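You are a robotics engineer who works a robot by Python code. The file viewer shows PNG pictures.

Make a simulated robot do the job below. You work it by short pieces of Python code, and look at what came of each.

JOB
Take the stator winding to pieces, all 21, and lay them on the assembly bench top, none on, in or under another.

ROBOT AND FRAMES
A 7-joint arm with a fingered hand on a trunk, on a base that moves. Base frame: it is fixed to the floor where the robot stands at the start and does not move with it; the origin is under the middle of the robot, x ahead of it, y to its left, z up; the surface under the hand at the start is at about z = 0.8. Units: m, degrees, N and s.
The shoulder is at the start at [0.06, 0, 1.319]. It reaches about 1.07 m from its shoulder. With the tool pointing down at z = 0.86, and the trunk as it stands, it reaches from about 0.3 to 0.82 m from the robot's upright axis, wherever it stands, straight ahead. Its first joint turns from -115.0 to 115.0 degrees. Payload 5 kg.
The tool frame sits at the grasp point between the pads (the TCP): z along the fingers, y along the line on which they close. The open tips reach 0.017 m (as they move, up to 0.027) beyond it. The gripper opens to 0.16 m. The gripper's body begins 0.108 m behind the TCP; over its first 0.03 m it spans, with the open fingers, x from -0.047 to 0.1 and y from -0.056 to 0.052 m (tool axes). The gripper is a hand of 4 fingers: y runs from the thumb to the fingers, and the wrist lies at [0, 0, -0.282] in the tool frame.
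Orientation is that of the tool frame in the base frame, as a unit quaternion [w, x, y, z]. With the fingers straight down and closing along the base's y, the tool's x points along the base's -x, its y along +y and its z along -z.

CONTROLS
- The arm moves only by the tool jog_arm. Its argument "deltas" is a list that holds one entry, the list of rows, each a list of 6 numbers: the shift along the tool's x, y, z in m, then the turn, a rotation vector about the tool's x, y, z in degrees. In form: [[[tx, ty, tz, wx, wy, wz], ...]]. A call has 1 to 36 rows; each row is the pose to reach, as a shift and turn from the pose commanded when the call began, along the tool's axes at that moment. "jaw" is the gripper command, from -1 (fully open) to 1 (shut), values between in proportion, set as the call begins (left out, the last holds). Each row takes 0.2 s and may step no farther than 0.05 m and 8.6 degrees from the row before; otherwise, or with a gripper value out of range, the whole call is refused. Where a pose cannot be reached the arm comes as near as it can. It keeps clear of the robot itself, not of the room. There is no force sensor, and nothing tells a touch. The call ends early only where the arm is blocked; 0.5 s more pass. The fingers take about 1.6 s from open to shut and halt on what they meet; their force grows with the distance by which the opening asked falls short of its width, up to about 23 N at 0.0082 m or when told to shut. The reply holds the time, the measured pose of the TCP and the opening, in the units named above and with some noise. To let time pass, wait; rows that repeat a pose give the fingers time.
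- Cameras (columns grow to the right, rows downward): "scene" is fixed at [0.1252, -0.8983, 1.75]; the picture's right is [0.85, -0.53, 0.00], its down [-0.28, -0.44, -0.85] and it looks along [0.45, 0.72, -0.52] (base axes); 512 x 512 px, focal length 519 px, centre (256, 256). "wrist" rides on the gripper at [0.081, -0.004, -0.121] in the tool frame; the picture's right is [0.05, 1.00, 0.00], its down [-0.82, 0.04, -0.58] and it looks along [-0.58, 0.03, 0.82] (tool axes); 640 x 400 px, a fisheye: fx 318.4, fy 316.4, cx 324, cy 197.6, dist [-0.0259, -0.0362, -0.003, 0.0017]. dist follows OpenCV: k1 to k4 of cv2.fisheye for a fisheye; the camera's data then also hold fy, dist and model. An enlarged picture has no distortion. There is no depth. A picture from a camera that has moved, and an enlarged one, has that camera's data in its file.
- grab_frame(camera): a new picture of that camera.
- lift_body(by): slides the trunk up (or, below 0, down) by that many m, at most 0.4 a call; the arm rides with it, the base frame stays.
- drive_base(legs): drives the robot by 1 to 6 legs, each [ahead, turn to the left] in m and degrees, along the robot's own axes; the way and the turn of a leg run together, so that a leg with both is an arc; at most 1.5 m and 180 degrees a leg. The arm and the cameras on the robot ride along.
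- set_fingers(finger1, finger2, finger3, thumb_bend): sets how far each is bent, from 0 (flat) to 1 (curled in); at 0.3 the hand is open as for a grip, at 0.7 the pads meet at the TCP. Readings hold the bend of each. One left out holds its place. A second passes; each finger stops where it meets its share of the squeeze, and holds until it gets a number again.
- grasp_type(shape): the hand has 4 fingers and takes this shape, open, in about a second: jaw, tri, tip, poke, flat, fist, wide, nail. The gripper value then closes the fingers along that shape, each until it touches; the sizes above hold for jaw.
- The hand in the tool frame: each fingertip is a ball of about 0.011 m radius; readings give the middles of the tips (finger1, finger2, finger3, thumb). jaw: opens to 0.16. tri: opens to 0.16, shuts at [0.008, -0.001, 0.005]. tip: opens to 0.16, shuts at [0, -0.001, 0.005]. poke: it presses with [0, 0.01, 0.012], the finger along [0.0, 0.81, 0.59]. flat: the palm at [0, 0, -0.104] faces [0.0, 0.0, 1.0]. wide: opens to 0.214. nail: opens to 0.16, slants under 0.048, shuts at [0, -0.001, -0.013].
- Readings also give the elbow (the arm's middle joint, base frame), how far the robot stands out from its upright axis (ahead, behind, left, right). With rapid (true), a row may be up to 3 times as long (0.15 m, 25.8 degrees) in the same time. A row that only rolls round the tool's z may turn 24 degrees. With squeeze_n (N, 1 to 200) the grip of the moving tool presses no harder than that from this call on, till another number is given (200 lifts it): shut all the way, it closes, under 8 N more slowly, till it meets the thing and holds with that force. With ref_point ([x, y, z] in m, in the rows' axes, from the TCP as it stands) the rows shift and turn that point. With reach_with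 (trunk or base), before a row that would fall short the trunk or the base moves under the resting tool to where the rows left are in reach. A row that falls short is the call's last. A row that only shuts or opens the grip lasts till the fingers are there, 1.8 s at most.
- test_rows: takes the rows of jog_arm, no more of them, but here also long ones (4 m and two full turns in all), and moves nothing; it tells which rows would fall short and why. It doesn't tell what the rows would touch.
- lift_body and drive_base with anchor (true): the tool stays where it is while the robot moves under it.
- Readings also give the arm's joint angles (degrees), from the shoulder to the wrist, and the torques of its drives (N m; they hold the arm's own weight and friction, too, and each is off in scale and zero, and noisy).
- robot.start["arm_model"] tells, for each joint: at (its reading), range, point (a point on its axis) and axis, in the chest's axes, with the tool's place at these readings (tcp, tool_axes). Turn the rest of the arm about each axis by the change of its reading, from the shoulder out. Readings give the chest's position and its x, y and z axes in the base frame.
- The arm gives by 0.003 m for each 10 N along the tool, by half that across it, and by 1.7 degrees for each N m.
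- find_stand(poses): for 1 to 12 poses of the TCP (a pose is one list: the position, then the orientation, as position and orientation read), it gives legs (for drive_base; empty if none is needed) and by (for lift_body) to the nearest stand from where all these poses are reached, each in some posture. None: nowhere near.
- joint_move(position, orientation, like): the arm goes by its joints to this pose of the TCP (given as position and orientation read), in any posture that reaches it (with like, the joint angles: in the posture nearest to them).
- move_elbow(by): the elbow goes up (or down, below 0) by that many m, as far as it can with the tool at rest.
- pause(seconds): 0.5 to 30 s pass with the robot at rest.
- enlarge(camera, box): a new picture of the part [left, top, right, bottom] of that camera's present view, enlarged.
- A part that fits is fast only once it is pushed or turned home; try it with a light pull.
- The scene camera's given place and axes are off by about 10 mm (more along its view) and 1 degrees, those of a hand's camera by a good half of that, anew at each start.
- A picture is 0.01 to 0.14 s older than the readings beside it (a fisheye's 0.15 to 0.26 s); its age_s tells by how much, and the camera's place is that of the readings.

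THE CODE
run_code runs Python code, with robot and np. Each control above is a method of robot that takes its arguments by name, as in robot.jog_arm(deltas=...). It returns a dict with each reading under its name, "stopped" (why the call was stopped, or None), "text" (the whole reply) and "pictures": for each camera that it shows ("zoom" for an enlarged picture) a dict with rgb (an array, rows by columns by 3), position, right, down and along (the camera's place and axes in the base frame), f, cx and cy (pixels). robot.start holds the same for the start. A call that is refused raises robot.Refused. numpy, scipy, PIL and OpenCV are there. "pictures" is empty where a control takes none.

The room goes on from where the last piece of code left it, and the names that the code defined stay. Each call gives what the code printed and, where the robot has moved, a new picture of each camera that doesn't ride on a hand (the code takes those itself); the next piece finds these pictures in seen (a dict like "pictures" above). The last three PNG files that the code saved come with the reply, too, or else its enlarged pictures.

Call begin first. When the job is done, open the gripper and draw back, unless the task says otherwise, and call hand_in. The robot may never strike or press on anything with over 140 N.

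Request:
begin()

```text
The code runs in /workdir/runs/start0.
time: 0.0
position: [0.4909, -0.428, 1.145]
orientation: [0.0, -0.001, 1.0, 0.0]
width: 0.1598
shape: jaw
bend: [0.3, 0.3, 0.3, 0.3]
fingertips: [[0.0299, 0.0902, 0.0077], [0.0002, 0.0903, 0.0076], [-0.0302, 0.0901, 0.0069], [-0.0006, -0.091, 0.0046]]
joint angles: [72.4, 42.2, 40.8, 87.8, -50.1, 72.2, -134.3]
joint torques: [0.35, -37.47, 5.46, -13.02, -0.01, -0.04, -0.02]
elbow: [0.1717, -0.2634, 1.5812]
trunk travel left (down, up): [-0.928, 0.062]
robot x, y, heading: [-0.0015, -0.0011, 0.1]
stands out: [0.558, 0.302, 0.345, 0.536]
chest position: [-0.0004, -0.0001, 1.3193]
chest axes: [[1.0, 0.0, 0.0], [0.0, 1.0, 0.0001], [0.0, -0.0001, 1.0]]
at 0 s; pictures: scene
```

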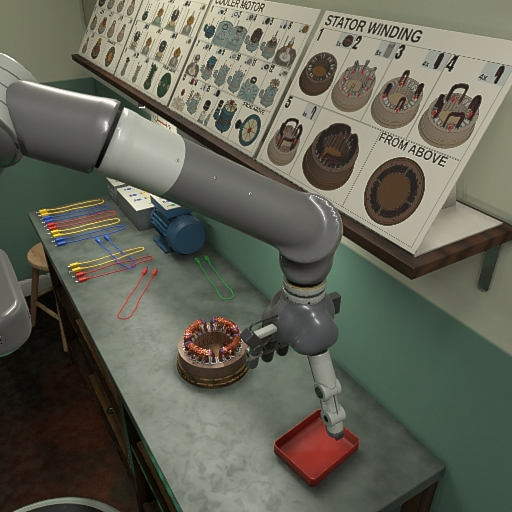

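```python
print(robot.start.keys())
print(robot.start['arm_model'])
from PIL import Image
def sv(p,name): Image.fromarray(p['rgb']).save(name)
r=robot.enlarge(camera='scene',box=[250,0,512,262]); print(r['text']); sv(r['pictures']['zoom'],'a.png')
r=robot.enlarge(camera='scene',box=[165,300,265,400]); sv(r['pictures']['zoom'],'b.png')
r=robot.grab_frame(camera='wrist'); print(r['text']); print({k:v for k,v in r['pictures']['wrist'].items() if k!='rgb'}); sv(r['pictures']['wrist'],'c.png')
```

```text
dict_keys(['stopped', 'text', 'time', 'position', 'orientation', 'width', 'shape', 'bend', 'fingertips', 'joint angles', 'joint torques', 'elbow', 'trunk travel left (down, up)', 'robot x, y, heading', 'stands out', 'chest position', 'chest axes', 'pictures', 'arm_model'])
{'at': [72.38, 42.24, 40.82, 87.78, -50.1, 72.17, -134.26], 'range': [[-112.0, 112.0], [-18.0, 155.0], [-147.0, 147.0], [2.0, 147.0], [-164.0, 164.0], [-164.0, 164.0], [-172.0, 172.0]], 'point': [[0.0599, 0.0001, -0.0999], [0.0599, 0.0001, 0.0001], [0.0836, -0.0742, 0.086], [0.17, -0.261, 0.2664], [0.2775, -0.3312, 0.2361], [0.4913, -0.4276, 0.1079], [0.4913, -0.4276, 0.0379]], 'axis': [[0.0, -0.0001, -1.0], [0.9531, 0.3027, 0.0], [0.2035, -0.6406, 0.7404], [0.5747, 0.6904, 0.4394], [0.7999, -0.3606, -0.4796], [0.6046, 0.6197, -0.5004], [0.0, -0.0003, -1.0]], 'slides': [False, False, False, False, False, False, False], 'tcp': [0.4913, -0.4277, -0.1738], 'tool_axes': [[-1.0, 0.0004, 0.0], [0.0004, 1.0, -0.0003], [0.0, -0.0003, -1.0]]}
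1.95 times; it has an f, cx and cy of its own
taken
{'position': array([ 0.411 , -0.4325,  1.2662]), 'right': array([-0.0519,  0.9987, -0.0015]), 'down': array([0.8151, 0.0432, 0.5777]), 'along': array([ 0.577 ,  0.0287, -0.8162]), 'f': 318.4, 'cx': 324.0, 'cy': 197.6, 'fy': 316.4, 'dist': array([-0.0259, -0.0362, -0.003 ,  0.0017]), 'model': 'fisheye', 'age_s': 0.202}
at 0 s; pictures: a.png, b.png, c.png
```

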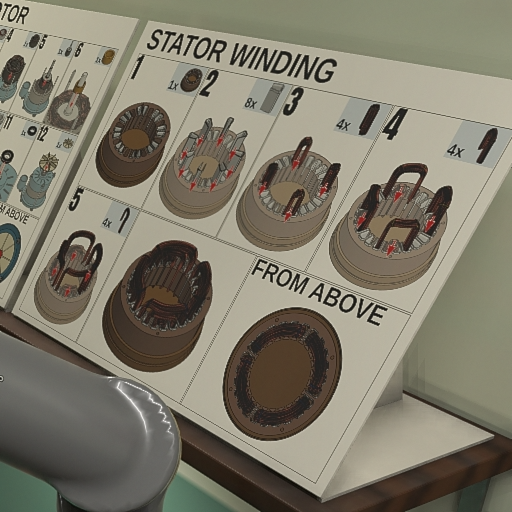

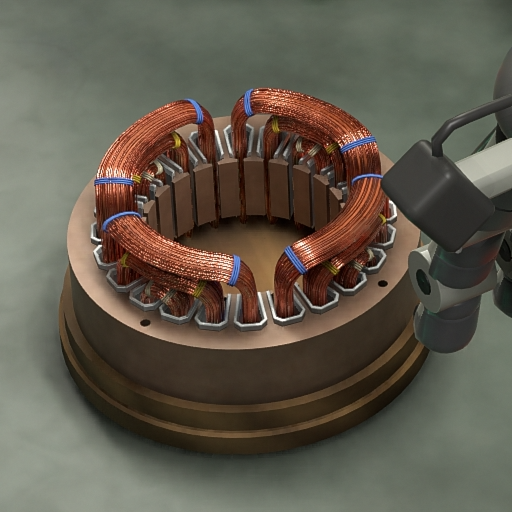

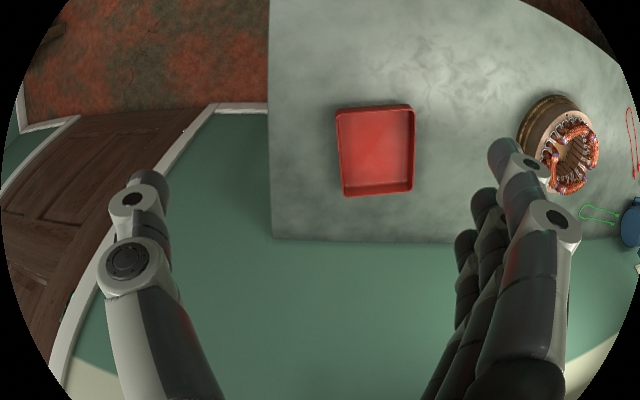

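```python
ims=[]
for box in [[290,20,375,105],[325,35,410,120],[365,40,450,125],[410,50,500,140],[260,85,345,170],[295,110,380,195],[355,145,440,230]]:
    r=robot.enlarge(camera='scene',box=box); ims.append(r['pictures']['zoom']['rgb'])
print(ims[0].shape)
Image.fromarray(np.vstack([np.hstack(ims[:2]),np.hstack(ims[2:4])])).save('a.png')
Image.fromarray(np.vstack([np.hstack(ims[4:6]),np.hstack([ims[6],ims[6]])])).save('b.png')
```

```text
(512, 512, 3)
at 0 s; pictures: a.png, b.png
```

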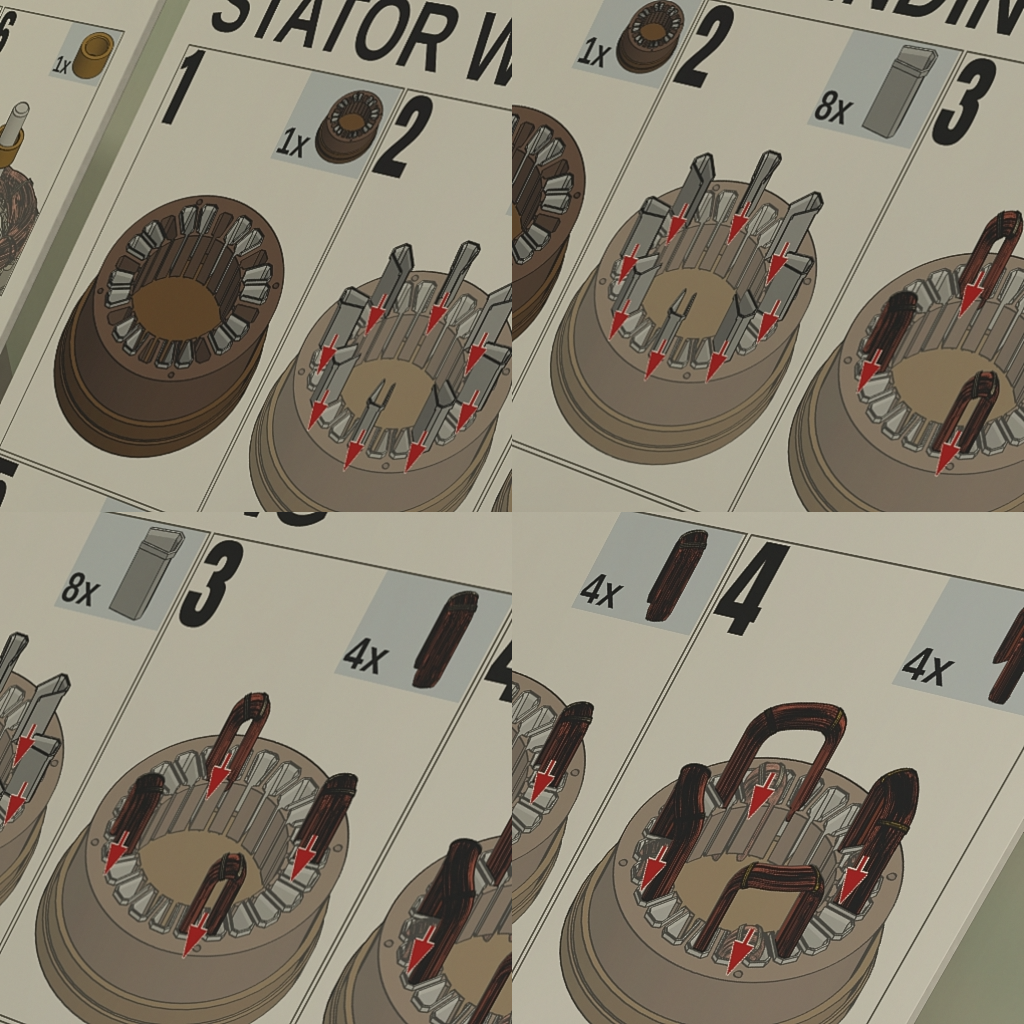

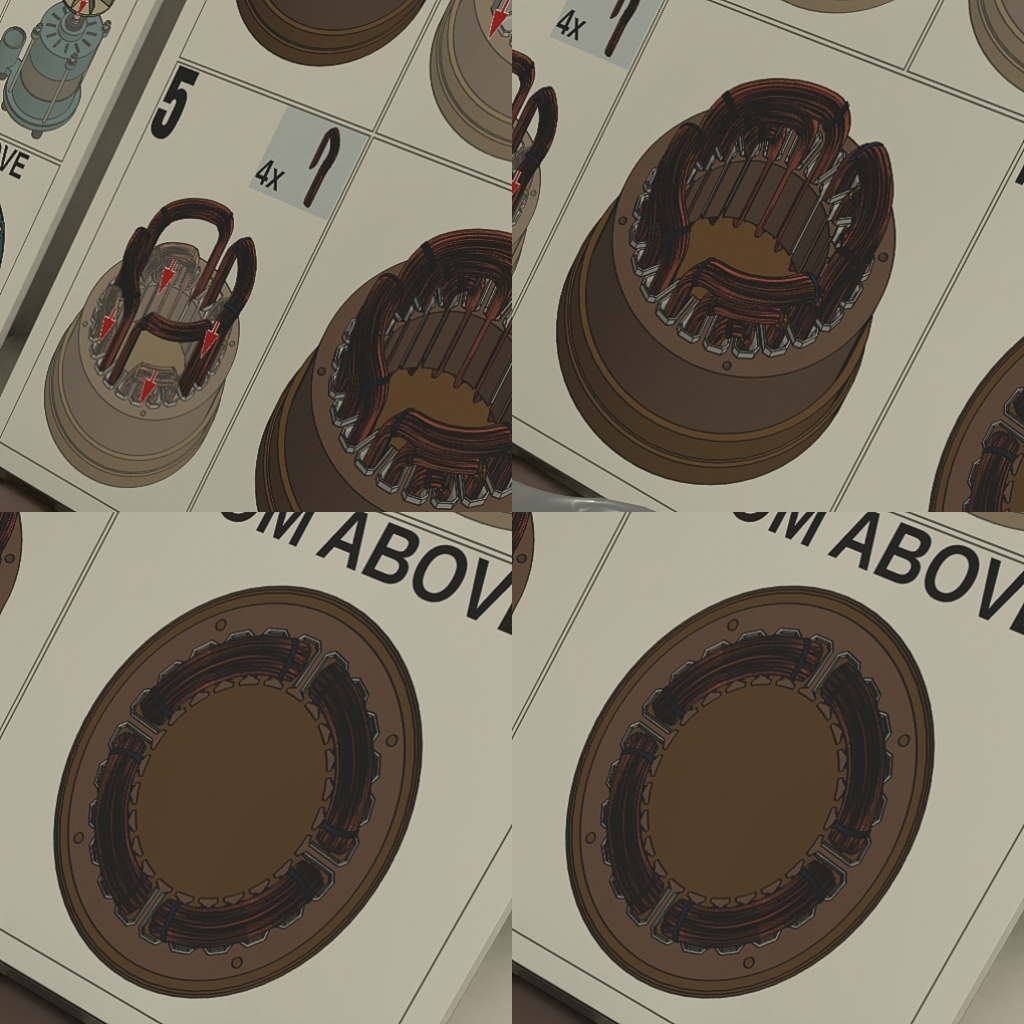

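```python
import cv2
from scipy.spatial.transform import Rotation as Rot
np.set_printoptions(precision=4,suppress=True,linewidth=160)
def ray(p,u,v):
    if p.get('model')=='fisheye':
        K=np.array([[p['f'],0,p['cx']],[0,p['fy'],p['cy']],[0,0,1.]])
        x,y=cv2.fisheye.undistortPoints(np.array([[[u,v]]],float),K,np.array(p['dist'],float))[0,0]
    else:
        x=(u-p['cx'])/p['f']; y=(v-p['cy'])/p.get('fy',p['f'])
    d=np.array(p['right'])*x+np.array(p['down'])*y+np.array(p['along'])
    return np.array(p['position']),d/np.linalg.norm(d)
def onz(p,u,v,z):
    o,d=ray(p,u,v); return o+d*(z-o[2])/d[2]
def proj(p,X):
    X=np.atleast_2d(X)-np.array(p['position'])
    c=np.stack([X@p['right'],X@p['down'],X@p['along']],1)
    if p.get('model')=='fisheye':
        r=np.hypot(c[:,0],c[:,1]); th=np.arctan2(r,c[:,2]); k=p['dist']
        td=th*(1+k[0]*th**2+k[1]*th**4+k[2]*th**6+k[3]*th**8)
        return np.stack([p['cx']+p['f']*td*c[:,0]/r,p['cy']+p['fy']*td*c[:,1]/r],1)
    return np.stack([p['cx']+p['f']*c[:,0]/c[:,2],p['cy']+p.get('fy',p['f'])*c[:,1]/c[:,2]],1)
S0=robot.start['pictures']['scene']
print({k:v for k,v in S0.items() if k!='rgb'})
for n,(u,v) in dict(stator=(213,362),tray=(316,452),corner=(445,467),front=(185,511),front2=(28,213),green=(225,297),red=(123,318),redplug=(155,271),back=(300,345)).items():
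    print(n,onz(S0,u,v,0.8))
W0=r=robot.grab_frame(camera='wrist')['pictures']['wrist']
for n,(u,v) in dict(stator=(550,130),tray=(376,150),corner=(272,237),c2=(268,5),c3=(560,20),c4=(450,242)).items():
    print(n,onz(W0,u,v,0.8))
```

```text
{'position': array([ 0.1252, -0.8983,  1.75  ]), 'right': array([ 0.8486, -0.529 ,  0.    ]), 'down': array([-0.2759, -0.4425, -0.8533]), 'along': array([ 0.4514,  0.7241, -0.5215]), 'f': 519.1, 'cx': 256.0, 'cy': 256.0, 'age_s': 0.024}
stator [0.5687 0.0269 0.8   ]
tray [ 0.6266 -0.3399  0.8   ]
corner [ 0.8344 -0.5136  0.8   ]
front [ 0.327  -0.3135  0.8   ]
front2 [0.3392 1.1945 0.8   ]
green [0.7365 0.2644 0.8   ]
red [0.4315 0.3311 0.8   ]
redplug [0.6093 0.518  0.8   ]
back [ 0.8024 -0.0399  0.8   ]
stator [0.5567 0.0115 0.8   ]
tray [ 0.6395 -0.3356  0.8   ]
corner [ 0.8432 -0.515   0.8   ]
c2 [ 0.4106 -0.5122  0.8   ]
c3 [ 0.3291 -0.0168  0.8   ]
c4 [ 0.8436 -0.1399  0.8   ]
at 0 s; pictures: none, as the robot has not moved
```

```python
for xw in (0.84,0.86,0.88):
    o,d=ray(S0,511,232); P=o+d*(xw-o[0])/d[0]; print('back',P)
    print(' front corner',onz(S0,413,263,P[2]),' far',onz(S0,72,58,P[2]), 'mid',onz(S0,250,158,P[2]))
r=robot.enlarge(camera='scene',box=[340,150,512,322]); sv(r['pictures']['zoom'],'a.png')
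r=robot.enlarge(camera='wrist',box=[490,70,630,210]); sv(r['pictures']['zoom'],'b.png');print({k:v for k,v in r['pictures']['zoom'].items() if k!='rgb'}, r['pictures']['zoom']['rgb'].shape)
```

```text
back [ 0.84   -0.5051  1.3589]
 front corner [ 0.642  -0.4888  1.3589]  far [0.6356 1.2572 1.3589] mid [ 0.6609 -0.0152  1.3589]
back [ 0.86  -0.494  1.348]
 front corner [ 0.6565 -0.4773  1.348 ]  far [0.6499 1.3176 1.348 ] mid [0.6759 0.0095 1.348 ]
back [ 0.88  -0.483  1.337]
 front corner [ 0.6709 -0.4658  1.337 ]  far [0.6642 1.3779 1.337 ] mid [0.6909 0.0342 1.337 ]
{'position': array([ 0.411 , -0.4325,  1.2662]), 'right': array([-0.0519,  0.9987, -0.0015]), 'down': array([0.8151, 0.0432, 0.5777]), 'along': array([ 0.577 ,  0.0287, -0.8162]), 'f': 289.1, 'cx': 19.7, 'cy': 620.0, 'age_s': 0.202} (640, 640, 3)
at 0 s; pictures: a.png, b.png
```

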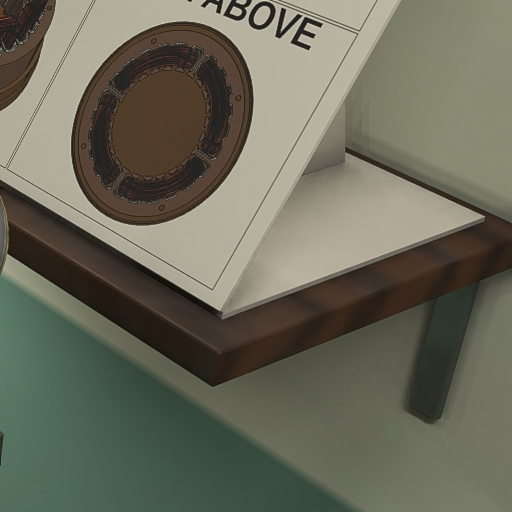

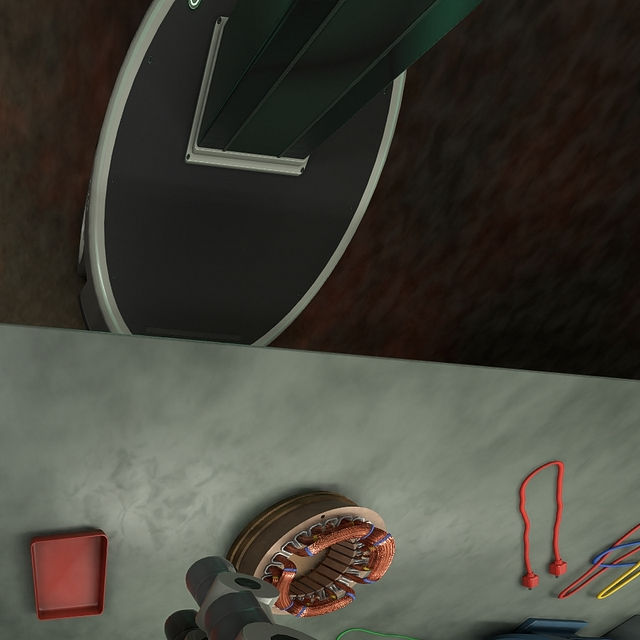

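```python
def q2R(q): return Rot.from_quat([q[1],q[2],q[3],q[0]]).as_matrix()
def R2q(R):
    x,y,z,w=Rot.from_matrix(R).as_quat(); return [w,x,y,z]
class St: pass
st=St(); st.p=np.array(robot.start['position']); st.R=q2R(robot.start['orientation']); st.last=robot.start
RD=np.array([[-1,0,0],[0,1,0],[0,0,-1.]])
def Rz(a): return Rot.from_euler('z',a,degrees=True).as_matrix()
def Ry(a): return Rot.from_euler('y',a,degrees=True).as_matrix()
def Rx(a): return Rot.from_euler('x',a,degrees=True).as_matrix()
def mkrows(p0,R0,wps,step=0.03,astep=7):
    out=[]; pa,Ra=p0,R0
    for (p,R) in wps:
        p=np.array(p,float); rv=Rot.from_matrix(Ra.T@R).as_rotvec()
        n=int(max(1,np.ceil(np.linalg.norm(p-pa)/step-1e-9),np.ceil(np.degrees(np.linalg.norm(rv))/astep-1e-9)))
        for i in range(1,n+1):
            out.append((pa+(p-pa)*i/n, Ra@Rot.from_rotvec(rv*i/n).as_matrix()))
        pa,Ra=p,R
    return out
def rel(p0,R0,poses):
    return [[float(x) for x in list(R0.T@(p-p0))+list(np.degrees(Rot.from_matrix(R0.T@R).as_rotvec()))] for p,R in poses]
def resync(r):
    st.p=np.array(r['position']); st.R=q2R(r['orientation'])
def path(wps,step=0.03,astep=7,hold=0,verbose=True,**kw):
    poses=mkrows(st.p,st.R,wps,step,astep); poses+= [poses[-1]]*hold
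    while poses:
        ch=poses[:18] if len(poses)>20 else poses; poses=poses[len(ch):]
        r=robot.jog_arm(deltas=[rel(st.p,st.R,ch)],**kw); st.last=r
        st.p,st.R=ch[-1]
        if r['stopped']:
            print('STOPPED',r['stopped'],r['text']); resync(r); raise RuntimeError('stopped')
    e=np.array(r['position'])-st.p; ea=np.degrees(Rot.from_matrix(q2R(r['orientation'])@st.R.T).as_rotvec())
    if verbose: print('t',r['time'],'pos',r['position'],'err mm',np.round(e*1000,1),'deg',np.round(ea,2),'w',r['width'])
    return r
def go(p=None,R=None,**kw):
    return path([(st.p if p is None else p, st.R if R is None else R)],**kw)
def test(wps):
    r=robot.test_rows(deltas=[rel(st.p,st.R,[(np.array(p,float),R) for p,R in wps])]); print(r['text']); return r
def wrist(name=None):
    p=robot.grab_frame(camera='wrist')['pictures']['wrist']
    if name: sv(p,name)
    return p
def zoom(cam,box,name=None):
    p=robot.enlarge(camera=cam,box=[int(round(b)) for b in box])['pictures']['zoom']
    if name: sv(p,name)
    return p
def zoomat(cam,X,half,name=None):
    p=robot.grab_frame(camera=cam)['pictures'][cam]
    u,v=proj(p,X)[0]
    H,Wd=p['rgb'].shape[:2]
    u=min(max(u,half),Wd-half); v=min(max(v,half),H-half)
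    return zoom(cam,[u-half,v-half,u+half,v+half],name)
test([([0.49,-0.2,1.05],RD),([0.49,0.02,1.0],RD)])
r=path([([0.49,-0.2,1.05],RD),([0.49,0.02,1.0],RD)])
print(r['text'])
w=wrist('a.png')
```

```text
every row is in reach
fingertips at the last pose, as now bent (base frame): [[0.462, 0.11, 0.993], [0.492, 0.11, 0.993], [0.522, 0.11, 0.993], [0.491, -0.072, 0.996]]
t 3.9 pos [0.4912, 0.0198, 1.0031] err mm [ 1.2 -0.2  3.1] deg [-0.11  0.    0.  ] w 0.1598
time: 3.9
position: [0.4912, 0.0198, 1.0031]
orientation: [0.0, 0.0, 1.0, -0.001]
width: 0.1598
shape: jaw
bend: [0.3, 0.3, 0.3, 0.3]
fingertips: [[0.0291, 0.0896, 0.0064], [0.0004, 0.0901, 0.0064], [-0.0302, 0.0902, 0.0061], [-0.0006, -0.091, 0.0046]]
joint angles: [29.4, 38.2, 36.4, 124.4, -54.4, 36.5, -58.0]
joint torques: [0.27, -28.55, 4.15, -7.14, 0.11, -0.24, -0.13]
elbow: [0.3008, -0.1075, 1.6046]
joints allow a turn about the tool's z of: [350.0, -120.0]
trunk travel left (down, up): [-0.928, 0.062]
robot x, y, heading: [-0.0015, -0.0011, 0.1]
stands out: [0.556, 0.302, 0.345, 0.345]
chest position: [-0.0005, -0.0, 1.3197]
chest axes: [[1.0, 0.0, 0.0], [0.0, 1.0, 0.0], [0.0, 0.0, 1.0]]
at 4 s; pictures: scene, a.png
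```

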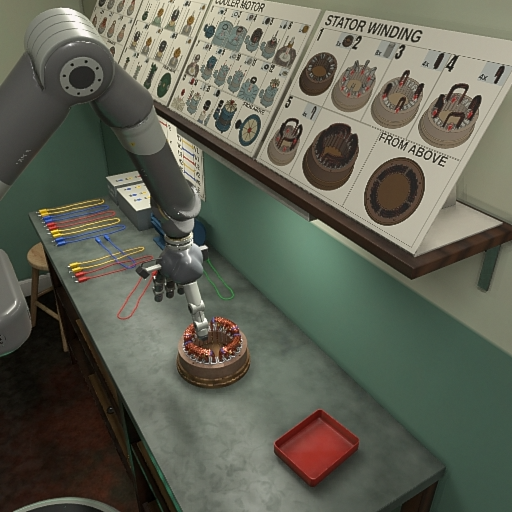

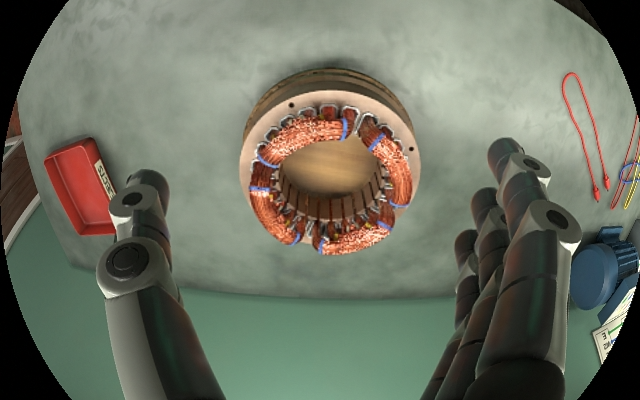

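```python
robot.pause(seconds=0.5)
V={}
V['a']=zoom('wrist',[225,55,435,265],'a.png'); print({k:v for k,v in V['a'].items() if k!='rgb'})
# tilt so the camera looks straight down
Rv=Ry(30)@RD
print(Rv@np.array([-0.58,0.03,0.82]))
campos=np.array([0.555,0.02,1.10])
p=campos-Rv@np.array([0.081,-0.004,-0.121]); print(p, p+Rv@np.array([0,0,-0.282]))
```

```text
{'position': array([0.4115, 0.0151, 1.1232]), 'right': array([-0.0505,  0.9987,  0.    ]), 'down': array([0.8156, 0.0413, 0.5771]), 'along': array([ 0.5764,  0.0292, -0.8166]), 'f': 853.7, 'cx': 299.6, 'cy': 442.8, 'age_s': 0.197}
[ 0.0923  0.03   -1.0001]
[0.5646 0.024  0.9547] [0.7056 0.024  1.1989]
at 4 s; pictures: scene, a.png
```

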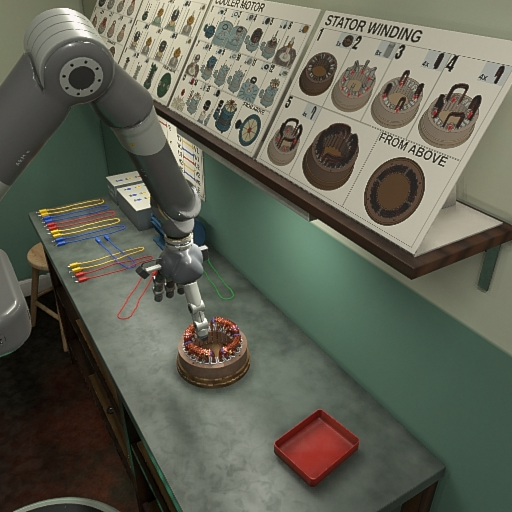

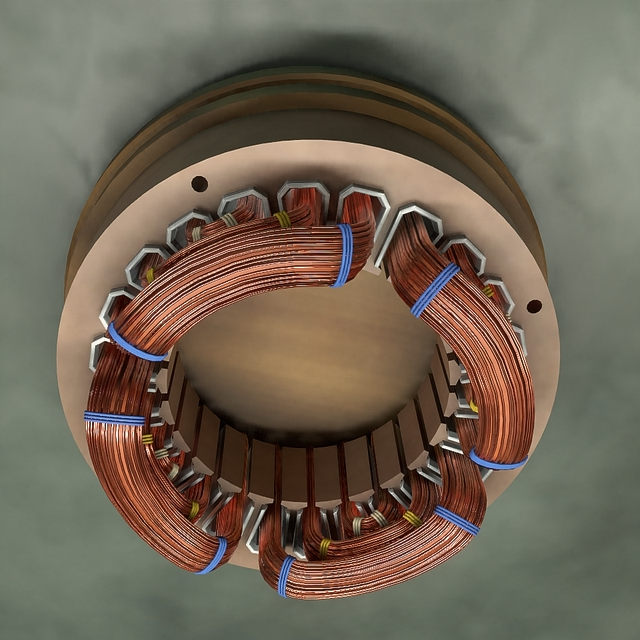

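```python
CAM=np.array([0.081,-0.004,-0.121])
def campose(c,yaw,tilt):
    R=Rz(yaw)@Ry(tilt)@RD
    return np.array(c)-R@CAM,R
p,R=campose([0.555,0.02,1.13],-90,30); print(p,p+R@[0,0,-0.282])
test([(p,R)])
r=go(p,R); print(r['joint angles'],r['elbow'])
robot.pause(seconds=0.5)
V['b']=zoomat('wrist',[0.56,0.02,0.86],112,'a.png')
w=wrist('b.png')
```

```text
[0.559  0.0104 0.9847] [ 0.559  -0.1306  1.2289]
every row is in reach
fingertips at the last pose, as now bent (base frame): [[0.651, 0.039, 0.995], [0.651, 0.013, 0.98], [0.65, -0.013, 0.965], [0.469, 0.013, 0.981]]
t 7.6 pos [0.5592, 0.0106, 0.9848] err mm [0.2 0.2 0.1] deg [-0.08  0.43 -0.05] w 0.1598
[45.6, 54.2, 38.8, 107.3, -14.7, 41.6, -24.8] [0.3112, -0.2229, 1.5194]
at 8 s; pictures: scene, a.png, b.png
```

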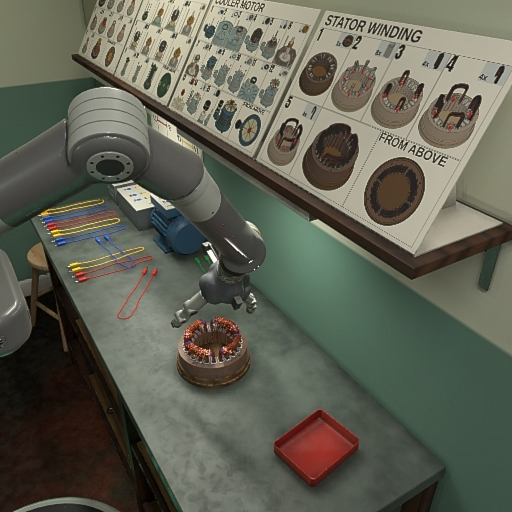

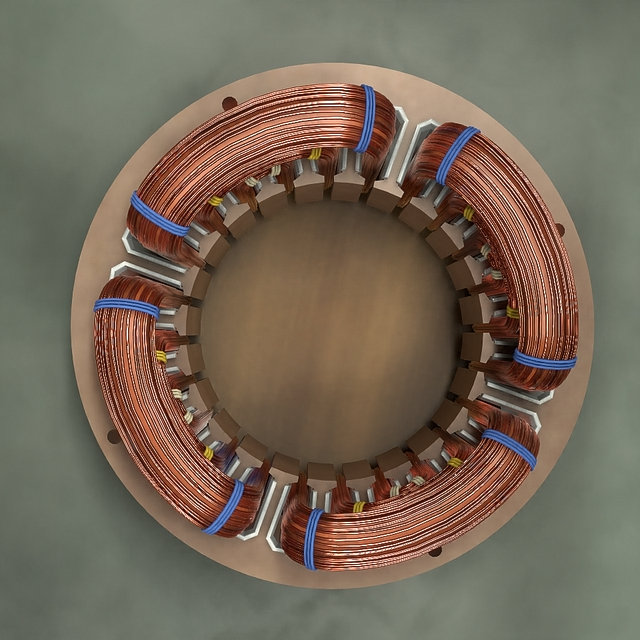

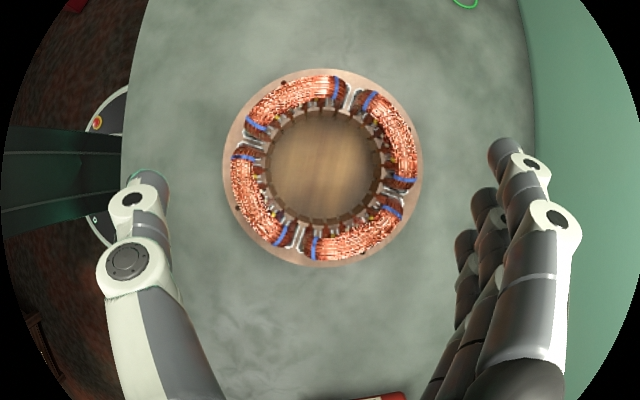

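```python
C0=np.array([0.555,0.02,0.865])
def lookpose(X,dist,yaw,tilt):
    R=Rz(yaw)@Ry(tilt)@RD
    a=R@np.array([-0.58,0.03,0.82]); a/=np.linalg.norm(a)
    c=np.array(X)-a*dist
    return c-R@CAM,R
def snap(X,half):
    robot.pause(seconds=0.5)
    p=zoomat('wrist',X,half); r=robot.pause(seconds=0.5)
    p['tp']=np.array(r['position']); p['tR']=q2R(r['orientation']); p['cp']=st.p.copy(); p['cR']=st.R.copy()
    return p
V['b']=snap(C0,112)
for nm,yaw,tilt,dist in [('c',-90,-5,0.27),('d',-45,-25,0.29),('e',0,-25,0.29)]:
    p,R=lookpose(C0,dist,yaw,tilt); print(p,p+R@[0,0,-0.282])
    path([(st.p+[0,0,0.01],st.R),(p+[0,0,0.01],R),(p,R)]); print(st.last['joint angles'],st.last['elbow'])
    V[nm]=snap(C0,112); sv(V[nm],nm+'.png')
```

```text
[0.5509 0.1032 0.9574] [0.5509 0.1278 1.2384]
t 11.0 pos [0.5531, 0.1038, 0.9595] err mm [2.2 0.6 2.1] deg [ 0.14  0.15 -0.25] w 0.1598
[-3.1, 44.7, 13.8, 109.1, -37.6, 36.5, 28.7] [0.3589, 0.0225, 1.5657]
[0.4618 0.1066 0.9333] [0.3775 0.1909 1.1889]
t 14.4 pos [0.462, 0.1073, 0.9349] err mm [0.2 0.7 1.6] deg [-0.24  0.19 -0.37] w 0.1598
[-47.9, 44.7, -17.4, 131.1, -86.0, 14.6, 69.1] [0.2668, 0.2138, 1.5665]
[0.4278 0.0153 0.9333] [0.3086 0.0153 1.1889]
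t 17.6 pos [0.4394, 0.0429, 0.9423] err mm [11.6 27.6  9. ] deg [ -0.47   0.12 -13.28] w 0.1598
[-12.3, 39.5, 2.6, 146.6, -163.2, 36.0, 82.6] [0.3283, 0.0606, 1.5915]
at 19 s; pictures: scene, c.png, d.png, e.png
```

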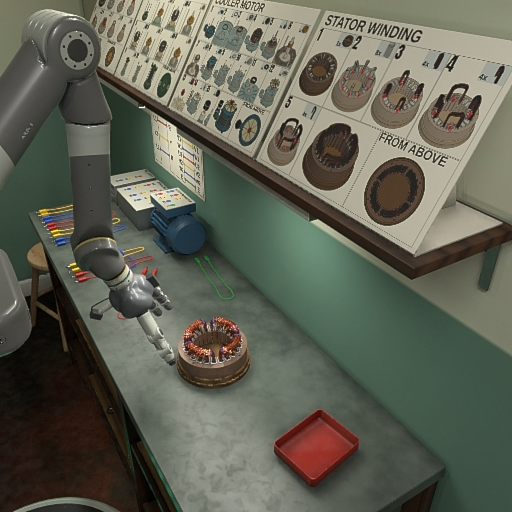

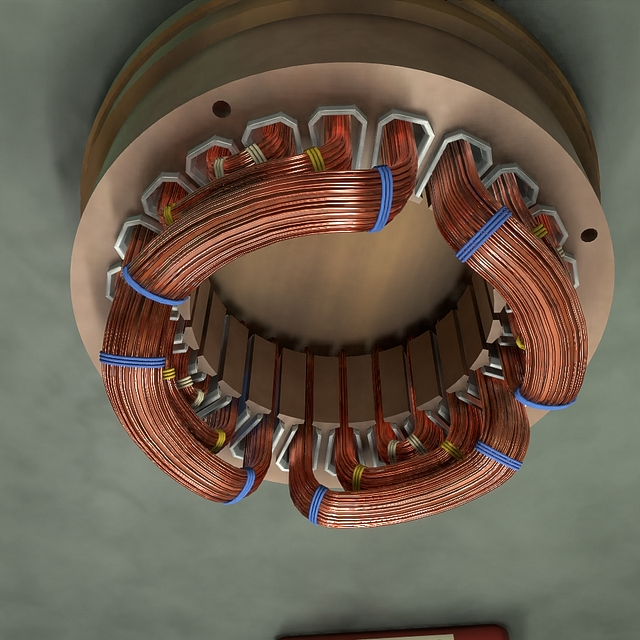

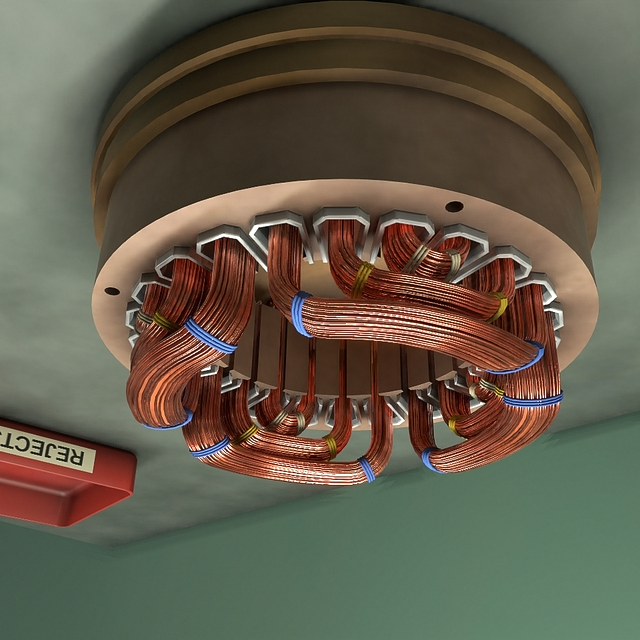

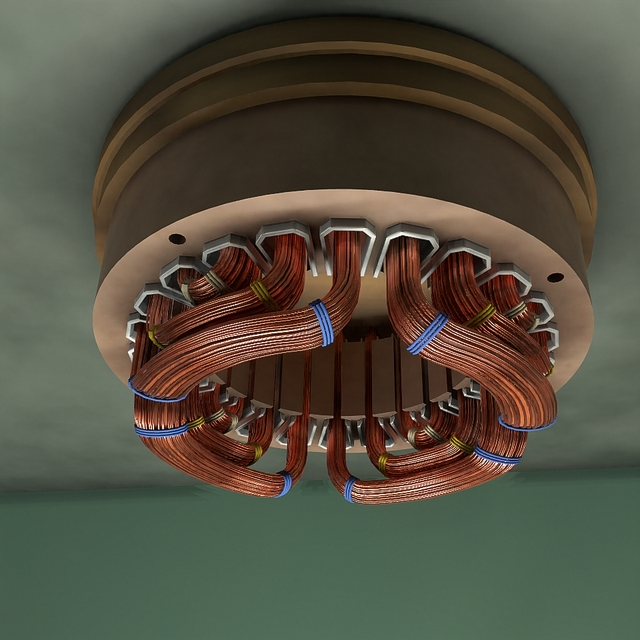

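```python
r=robot.pause(seconds=0.5); resync(r); print(r['text'])
def path(wps,step=0.03,astep=7,hold=0,verbose=True,tol=0.008,**kw):
    poses=mkrows(st.p,st.R,wps,step,astep); poses+= [poses[-1]]*hold
    while poses:
        ch=poses[:30]; poses=poses[len(ch):]
        r=robot.jog_arm(deltas=[rel(st.p,st.R,ch)],**kw); st.last=r
        st.p,st.R=ch[-1]
        e=np.array(r['position'])-st.p; ea=np.degrees(Rot.from_matrix(q2R(r['orientation'])@st.R.T).as_rotvec())
        if r['stopped'] or np.linalg.norm(e)>tol or np.linalg.norm(ea)>3:
            print('STOPPED',r['stopped'],e,ea,r['text']); st.want=(st.p,st.R); resync(r); raise RuntimeError('stopped')
    if verbose: print('t',r['time'],'pos',r['position'],'err mm',np.round(e*1000,1),'deg',np.round(ea,2),'w',r['width'])
    return r
def jmove(p,R,like=None):
    kw={} if like is None else dict(like=list(like))
    r=robot.joint_move(position=[float(x) for x in p],orientation=[float(x) for x in R2q(R)],**kw); st.last=r
    st.p=np.array(p,float); st.R=R
    print(r['stopped'],r['position'],r['joint angles'],r['elbow']); return r
r=go(st.p+[0.02,0,0.05]); print(r['text'])
```

```text
time: 19.1
position: [0.4395, 0.0428, 0.9424]
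orientation: [0.214, 0.111, 0.97, -0.028]
width: 0.1598
shape: jaw
bend: [0.3, 0.3, 0.3, 0.3]
fingertips: [[0.0291, 0.0896, 0.0064], [0.0004, 0.0901, 0.0064], [-0.0302, 0.0902, 0.0061], [-0.0006, -0.091, 0.0046]]
joint angles: [-12.3, 39.5, 2.6, 146.6, -163.2, 36.0, 82.6]
joint torques: [0.17, -27.0, 0.44, -1.24, -0.04, 0.58, -0.06]
elbow: [0.3283, 0.0606, 1.5915]
trunk travel left (down, up): [-0.928, 0.062]
robot x, y, heading: [-0.0015, -0.0011, 0.1]
stands out: [0.506, 0.302, 0.345, 0.345]
chest position: [0.0003, 0.0009, 1.3202]
chest axes: [[1.0, 0.0, -0.0001], [0.0, 1.0, -0.0001], [0.0001, 0.0001, 1.0]]
t 20.0 pos [0.4565, 0.0426, 0.9932] err mm [-3.  -0.2  0.8] deg [0. 0. 0.] w 0.1598
time: 20.0
position: [0.4565, 0.0426, 0.9932]
orientation: [0.214, 0.111, 0.97, -0.028]
width: 0.1598
shape: jaw
bend: [0.3, 0.3, 0.3, 0.3]
fingertips: [[0.0291, 0.0896, 0.0064], [0.0004, 0.0901, 0.0064], [-0.0302, 0.0902, 0.0061], [-0.0006, -0.091, 0.0046]]
joint angles: [-10.2, 29.4, 4.1, 146.7, -150.4, 26.2, 73.1]
joint torques: [-0.72, -26.14, 0.36, -4.13, -0.01, 0.54, -0.01]
elbow: [0.282, 0.0402, 1.6352]
joints allow a turn about the tool's z of: [200.0, -260.0]
trunk travel left (down, up): [-0.928, 0.062]
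robot x, y, heading: [-0.0015, -0.0011, 0.1]
stands out: [0.523, 0.302, 0.345, 0.345]
chest position: [0.0004, 0.0006, 1.3201]
chest axes: [[1.0, 0.0001, -0.0002], [-0.0001, 1.0, 0.0001], [0.0002, -0.0001, 1.0]]
at 20 s; pictures: scene
```

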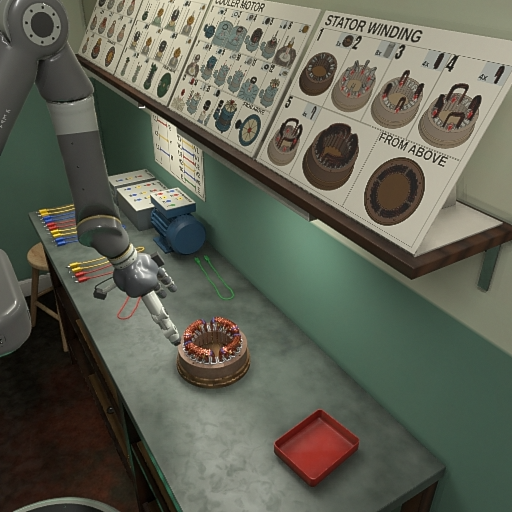

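```python
jmove([0.52,0.02,1.0],RD,like=[0,40,0,120,0,30,-90])
print(st.last['text'])
```

```text
None [0.5204, 0.0211, 0.9984] [-3.8, 34.3, -1.4, 119.3, -6.4, 30.7, -96.3] [0.309, 0.0182, 1.6162]
time: 25.1
position: [0.5204, 0.0211, 0.9984]
orientation: [0.0, 0.001, 1.0, -0.001]
width: 0.1598
shape: jaw
bend: [0.3, 0.3, 0.3, 0.3]
fingertips: [[0.0291, 0.0896, 0.0064], [0.0004, 0.0901, 0.0064], [-0.0302, 0.0902, 0.0061], [-0.0006, -0.091, 0.0046]]
joint angles: [-3.8, 34.3, -1.4, 119.3, -6.4, 30.7, -96.3]
joint torques: [-0.19, -33.17, 0.26, -8.98, -0.09, -0.13, 0.02]
elbow: [0.309, 0.0182, 1.6162]
trunk travel left (down, up): [-0.928, 0.062]
robot x, y, heading: [-0.0015, -0.0011, 0.1]
stands out: [0.574, 0.302, 0.345, 0.345]
chest position: [-0.0014, 0.0005, 1.3184]
chest axes: [[1.0, 0.0, 0.0], [0.0, 1.0, 0.0], [0.0, 0.0, 1.0]]
at 25 s; pictures: scene
```

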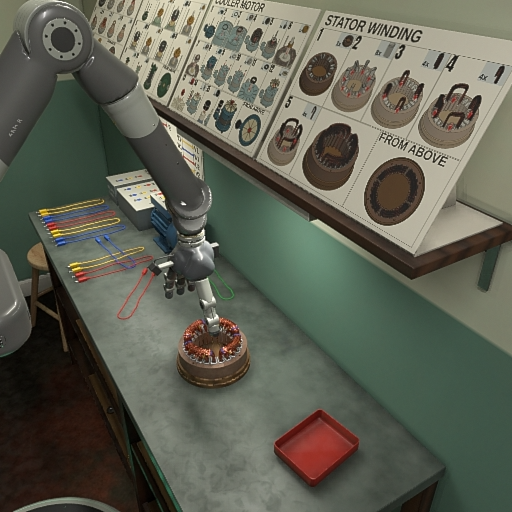

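```python
def yawpath(p1,y0,y1,t0=0,t1=0,n=None):
    n=n or int(max(1,np.ceil(abs(y1-y0)/45)))
    p0=st.p.copy()
    return [(p0+(np.array(p1)-p0)*i/n, Rz(y0+(y1-y0)*i/n)@Ry(t0+(t1-t0)*i/n)@RD) for i in range(1,n+1)]
y0,t0=0,0
for nm,yaw,tilt,dist in [('f',60,0,0.26),('g',-150,15,0.25),('h',-220,10,0.25)]:
    p,R=lookpose(C0,dist,yaw,tilt); print(p,p+R@[0,0,-0.282])
    path(yawpath(p,y0,yaw,t0,tilt)); print(st.last['joint angles'],st.last['elbow']); y0,t0=yaw,tilt
    V[nm]=snap(C0,118); sv(V[nm],nm+'.png')
```

```text
[ 0.5237 -0.0417  0.9562] [ 0.5237 -0.0417  1.2382]
t 27.4 pos [0.525, -0.0427, 0.9558] err mm [ 1.3 -1.  -0.4] deg [-0.07  0.36  0.16] w 0.1598
[14.9, 41.2, 11.2, 117.1, -26.0, 27.4, -146.0] [0.3391, -0.0664, 1.5852]
[0.5876 0.0428 0.9616] [0.5244 0.0063 1.234 ]
t 36.4 pos [0.5886, 0.0423, 0.961] err mm [ 1.  -0.5 -0.6] deg [ 0.09  0.28 -0.16] w 0.1598
[-16.5, 42.9, -18.1, 117.2, 62.9, 23.1, -6.4] [0.3411, 0.0713, 1.5764]
[ 0.5939 -0.0082  0.9577] [0.5564 0.0233 1.2355]
t 40.1 pos [0.5926, -0.0076, 0.9579] err mm [-1.3  0.6  0.2] deg [ 0.08 -0.04  0.08] w 0.1598
[-41.7, 56.9, -47.9, 111.8, 56.3, 39.1, 72.3] [0.3292, 0.2042, 1.5082]
at 41 s; pictures: scene, f.png, g.png, h.png
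```

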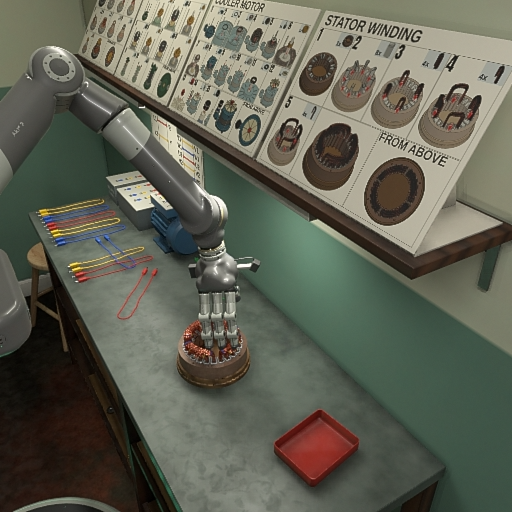

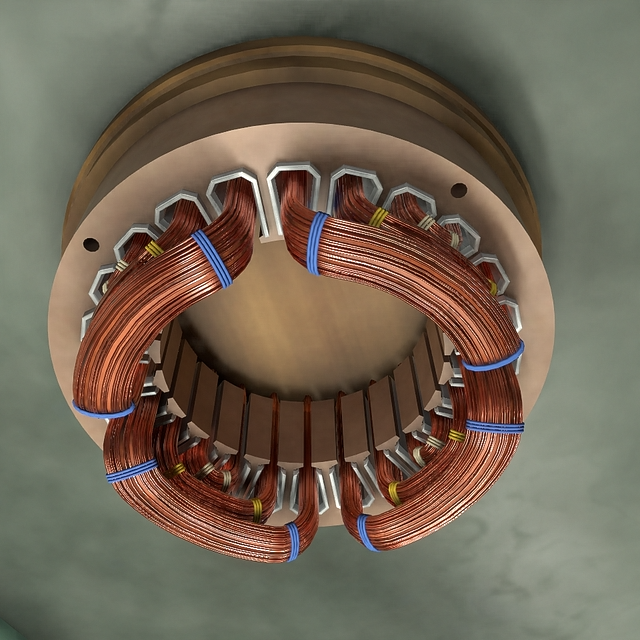

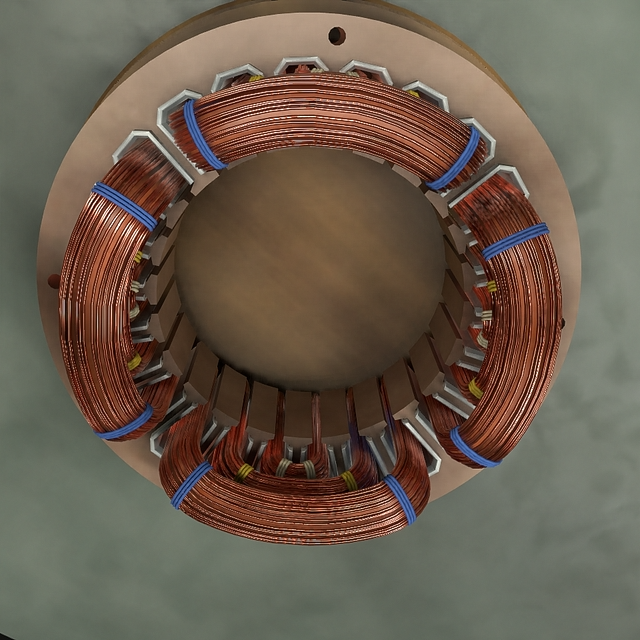

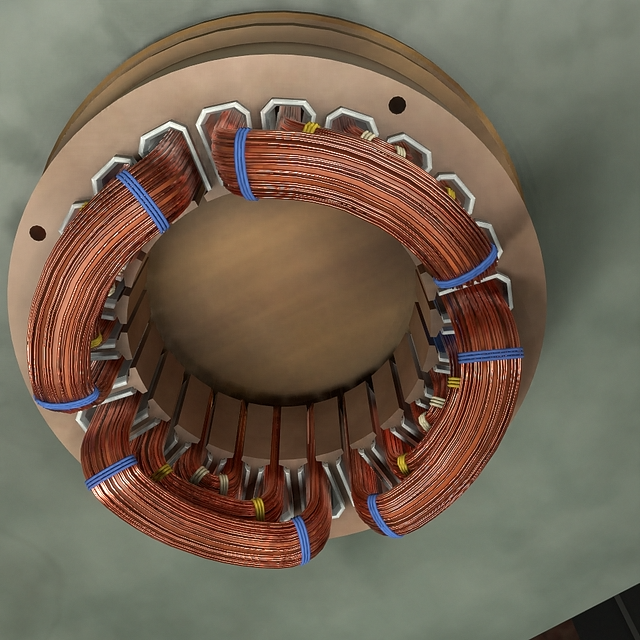

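```python
from scipy.optimize import least_squares
from scipy.ndimage import map_coordinates, gaussian_filter
H={'a':[(199,184),(534,306)],'c':[(221,109),(589,235)],'d':[(111,291),(454,206)],'e':[(177,239),(555,277)],'f':[(91,244),(459,190)],'g':[(337,36)],'h':[(37,233),(397,105)]}
def refine(im,u,v):
    g=im[v-14:v+15,u-14:u+15].astype(float).mean(2); bg=np.median(g); m=g<bg*0.72
    n,l=cv2.connectedComponents(m.astype(np.uint8)); m=l==l[14,14]
    yy,xx=np.nonzero(m); return u-14+xx.mean(),v-14+yy.mean()
H={k:[refine(V[k]['rgb'],*uv) for uv in v] for k,v in H.items()}
for k in H:
    for uv in H[k]:
        P=onz(V[k],*uv,0.865); print(k,np.round(uv,1),P,np.degrees(np.arctan2(P[1]-0.02,P[0]-0.555)))
def cor(p,c):
    M=np.stack([p['right'],p['down'],p['along']],1)
    U,_,Vt=np.linalg.svd(M); M=U@Vt
    q=dict(p); q['position']=np.array(p['position'])+M@c[:3]
    M2=M@Rot.from_rotvec(c[3:6]).as_matrix(); q['right'],q['down'],q['along']=M2.T
    return q
def res(x):
    c=x[:6]; cx,cy,zt,rh,th=x[6:11]; out=[]
    for k in H:
        p=cor(V[k],c)
        Ps=np.array([[cx+rh*np.cos(th+i*np.pi/2),cy+rh*np.sin(th+i*np.pi/2),zt] for i in range(4)])
        uv=proj(p,Ps)
        for h in H[k]:
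            d=uv-h; out+=list(d[np.argmin(np.linalg.norm(d,axis=1))])
    out+=list(c[:3]/0.006*1.5)+list(c[3:]/0.01*1.5)
    return np.array(out)
s=least_squares(res,[0]*6+[0.555,0.02,0.865,0.075,np.radians(28)]); print(s.x,np.degrees(s.x[10]),np.round(s.fun,1)); X1=s.x
```

```text
a [199.3 183.6] [ 0.4986 -0.0111  0.865 ] -151.09967538672262
a [533.9 306.1] [0.5342 0.0994 0.865 ] 104.69862546456801
c [221.3 108.9] [0.5246 0.0942 0.865 ] 112.28872409027144
c [588.6 234.8] [0.6355 0.0587 0.865 ] 25.6957144963012
d [111.9 290.9] [ 0.4951 -0.0199  0.865 ] -146.31878176124076
d [453.9 206.4] [0.5321 0.0932 0.865 ] 107.3678131361763
e [176.9 238.8] [ 0.5002 -0.0139  0.865 ] -148.30199162710977
e [555.  277.2] [0.5362 0.0986 0.865 ] 103.42566314263645
f [ 90.9 244.4] [ 0.6068 -0.0388  0.865 ] -48.65922848515689
f [458.4 190.1] [ 0.4956 -0.0033  0.865 ] -158.56322767935998
g [336.6  35.7] [0.6301 0.0629 0.865 ] 29.735959328135646
h [ 37.3 232.8] [0.6321 0.0714 0.865 ] 33.70465187113955
h [396.8 104.8] [ 0.5967 -0.0395  0.865 ] -54.9677530960816
[-0.002  -0.0053 -0.0058  0.0059  0.0149 -0.0063  0.5637  0.0283  0.8637  0.0831  0.4854] 27.809510395893838 [-0.3 -0.9  0.3 -0.4  0.1  1.2 -1.   1.6  2.5  1.2  2.6  0.  -1.  -0.8  0.9  0.4 -0.6 -1.5 -0.5 -1.7 -1.9  0.4  0.  -0.3 -1.2  0.5 -0.5 -1.3 -1.4  0.9  2.2
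 -0.9]
at 41 s; pictures: none, as the robot has not moved
```

```python
c=X1[:6]
pb=cor(V['b'],c)
for uv in [(71,325),(594,325),(332,63),(332,589)]:
    P=onz(pb,*uv,X1[8]); print(P,np.hypot(P[0]-X1[6],P[1]-X1[7]))
def rimpts(p,cx,cy,zt,Ro,win=7):
    im=gaussian_filter(p['rgb'].astype(float),(0.7,0.7,0)); out=[]
    for a in np.radians(np.arange(0,360,4)):
        e=np.array([np.cos(a),np.sin(a),0]); P=np.array([cx,cy,zt])+Ro*e; t=np.array([-e[1],e[0],0])
        u0,u1,u2=proj(p,np.array([P,P+t*0.001,P+e*0.001])); tt=u1-u0; n=np.array([tt[1],-tt[0]]); n/=np.linalg.norm(n)
        if n@(u2-u0)<0: n=-n
        s=np.arange(-win,win+.01,0.25); pts=u0+s[:,None]*n
        if pts.min()<2 or pts.max()>637: continue
        pr=np.stack([map_coordinates(im[...,k],[pts[:,1],pts[:,0]],order=1) for k in range(3)],1)
        g=np.linalg.norm(pr[4:]-pr[:-4],axis=1); i=np.argmax(g)
        if g[i]<12 or i<8 or i>len(g)-9: continue
        if pr[:max(i-6,2)].std(0).max()>6 or pr[i+10:].std(0).max()>6: continue
        out.append(pts[i+2])
    return np.array(out)
Ro=0.0905
RP={k:rimpts(cor(V[k],c),X1[6],X1[7],X1[8],Ro,10) for k in V}
print({k:len(v) for k,v in RP.items()})
def res2(x):
    out=list(res(x[:11]))
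    for k in RP:
        p=cor(V[k],x[:6])
        for uv in RP[k]:
            P=onz(p,*uv,x[8]); out.append((np.hypot(P[0]-x[6],P[1]-x[7])-x[11])*3000*0.3)
    return np.array(out)
s=least_squares(res2,list(X1)+[Ro],loss='soft_l1'); print(s.x,np.degrees(s.x[10]),np.round(s.fun[:32],1),np.std(s.fun[32:])); X2=s.x
for k in RP:
    p=cor(V[k],X2[:6]); Ps=np.array([onz(p,*uv,X2[8]) for uv in RP[k]])
    f=least_squares(lambda y:np.hypot(Ps[:,0]-y[0],Ps[:,1]-y[1])-y[2],[.56,.03,.09],loss='soft_l1',f_scale=0.0003); print(k,f.x,np.std(f.fun))
```

```text
[0.4707 0.0267 0.8637] 0.09307902091292772
[0.6484 0.0361 0.8637] 0.08500900771269938
[0.554  0.1175 0.8637] 0.08971226800331435
[ 0.563  -0.0605  0.8637] 0.08880589962943518
{'a': 54, 'b': 79, 'c': 47, 'd': 51, 'e': 51, 'f': 51, 'g': 38, 'h': 25}
[-0.0054 -0.0072 -0.0083 -0.0016  0.0261 -0.0124  0.5639  0.0285  0.8634  0.0838  0.4969  0.0899] 28.470568489055026 [-0.2 -0.4  0.3 -1.   1.5  1.4 -0.2  0.5  2.9  0.2  3.1  0.2 -0.4 -0.6  1.1  0.5 -0.4 -0.9 -0.7 -1.9 -0.7 -0.   0.4  0.1 -0.8  0.  -1.3 -1.8 -2.1 -0.2  3.9
 -1.9] 0.4200183051602908
a [0.5641 0.0285 0.0898] 0.00011891367457666804
b [0.5646 0.0286 0.0897] 6.325332029119503e-05
c [0.5637 0.0287 0.0902] 0.00010482926920338961
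d [0.5632 0.0278 0.0899] 0.0001990532688676423
e [0.5637 0.0284 0.0896] 0.0001520965754268064
f [0.5641 0.0292 0.0902] 8.515525323958477e-05
g [0.5642 0.0283 0.0898] 0.0005608479685810403
h [0.5636 0.0284 0.0903] 9.964710466468319e-05
at 41 s; pictures: none, as the robot has not moved
```

```python
CC=X2[:6].copy(); SC=np.array([X2[6],X2[7],0]); ZT=X2[8]; TH0=np.degrees(X2[10])
def pol(r,a,z): return np.array([SC[0]+r*np.cos(np.radians(a)),SC[1]+r*np.sin(np.radians(a)),z])
def topol(P): return np.array([np.hypot(P[0]-SC[0],P[1]-SC[1]),np.degrees(np.arctan2(P[1]-SC[1],P[0]-SC[0])),P[2]])
def rectify(p,O,ex,ey,xr,yr,res=0.0002):
    xs=np.arange(xr[0],xr[1],res); ys=np.arange(yr[1],yr[0],-res)
    P=O+xs[None,:,None]*np.array(ex)+ys[:,None,None]*np.array(ey)
    uv=proj(p,P.reshape(-1,3)).reshape(len(ys),len(xs),2).astype(np.float32)
    return cv2.remap(p['rgb'],uv[...,0],uv[...,1],cv2.INTER_CUBIC)
def draw(p,pts,col=(0,255,0),im=None,line=True,sc=1):
    im=p['rgb'].copy() if im is None else im
    uv=(proj(p,np.array(pts))+0.5)*sc-0.5
    if line: cv2.polylines(im,[np.round(uv*16).astype(np.int32)],False,col,1,cv2.LINE_AA,4)
    else:
        for u in uv: cv2.circle(im,tuple(np.round(u*16).astype(int)),32,col,-1,cv2.LINE_AA,4)
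    return im
def tri(obs):
    A=np.zeros((3,3)); b=np.zeros(3); rs=[]
    for p,uv in obs:
        o,d=ray(p,*uv); M=np.eye(3)-np.outer(d,d); A+=M; b+=M@o; rs.append((o,M))
    P=np.linalg.solve(A,b); return P,[float(np.round(np.linalg.norm(M@(P-o))*1000,1)) for o,M in rs]
Vc={k:cor(V[k],CC) for k in V}
def up(p,sc=2): return cv2.resize(p['rgb'],None,fx=sc,fy=sc,interpolation=cv2.INTER_CUBIC)
# meridian-plane grid through the coil centre, seen from the side
def grid(p,a,im,sc=2):
    for r_ in np.arange(0.04,0.091,0.01): im=draw(p,[pol(r_,a,ZT),pol(r_,a,ZT+0.05)],(0,255,0),im,sc=sc)
    for z in np.arange(0,0.051,0.01): im=draw(p,[pol(0.04,a,ZT+z),pol(0.09,a,ZT+z)],(0,255,0),im,sc=sc)
    return im
p=Vc['d']; im=up(p); im=grid(p,TH0,im); im=grid(p,TH0+180,im)
for z in (0.8,0.81,0.82): im=draw(p,[pol(0.1,a,z) for a in range(60,210,3)],(255,255,0),im,sc=2)
Image.fromarray(im).save('a.png')
p=Vc['b']; im=up(p)
for r_ in (0.05,0.06,0.07,0.08): im=draw(p,[pol(r_,a,ZT) for a in range(0,361,3)],(0,255,0),im,sc=2)
for k in range(24): im=draw(p,[pol(0.04,TH0+7.5+15*k,ZT),pol(0.056,TH0+7.5+15*k,ZT)],(0,255,255),im,sc=2)
Image.fromarray(im).save('b.png')
```

```text
at 41 s; pictures: a.png, b.png
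```

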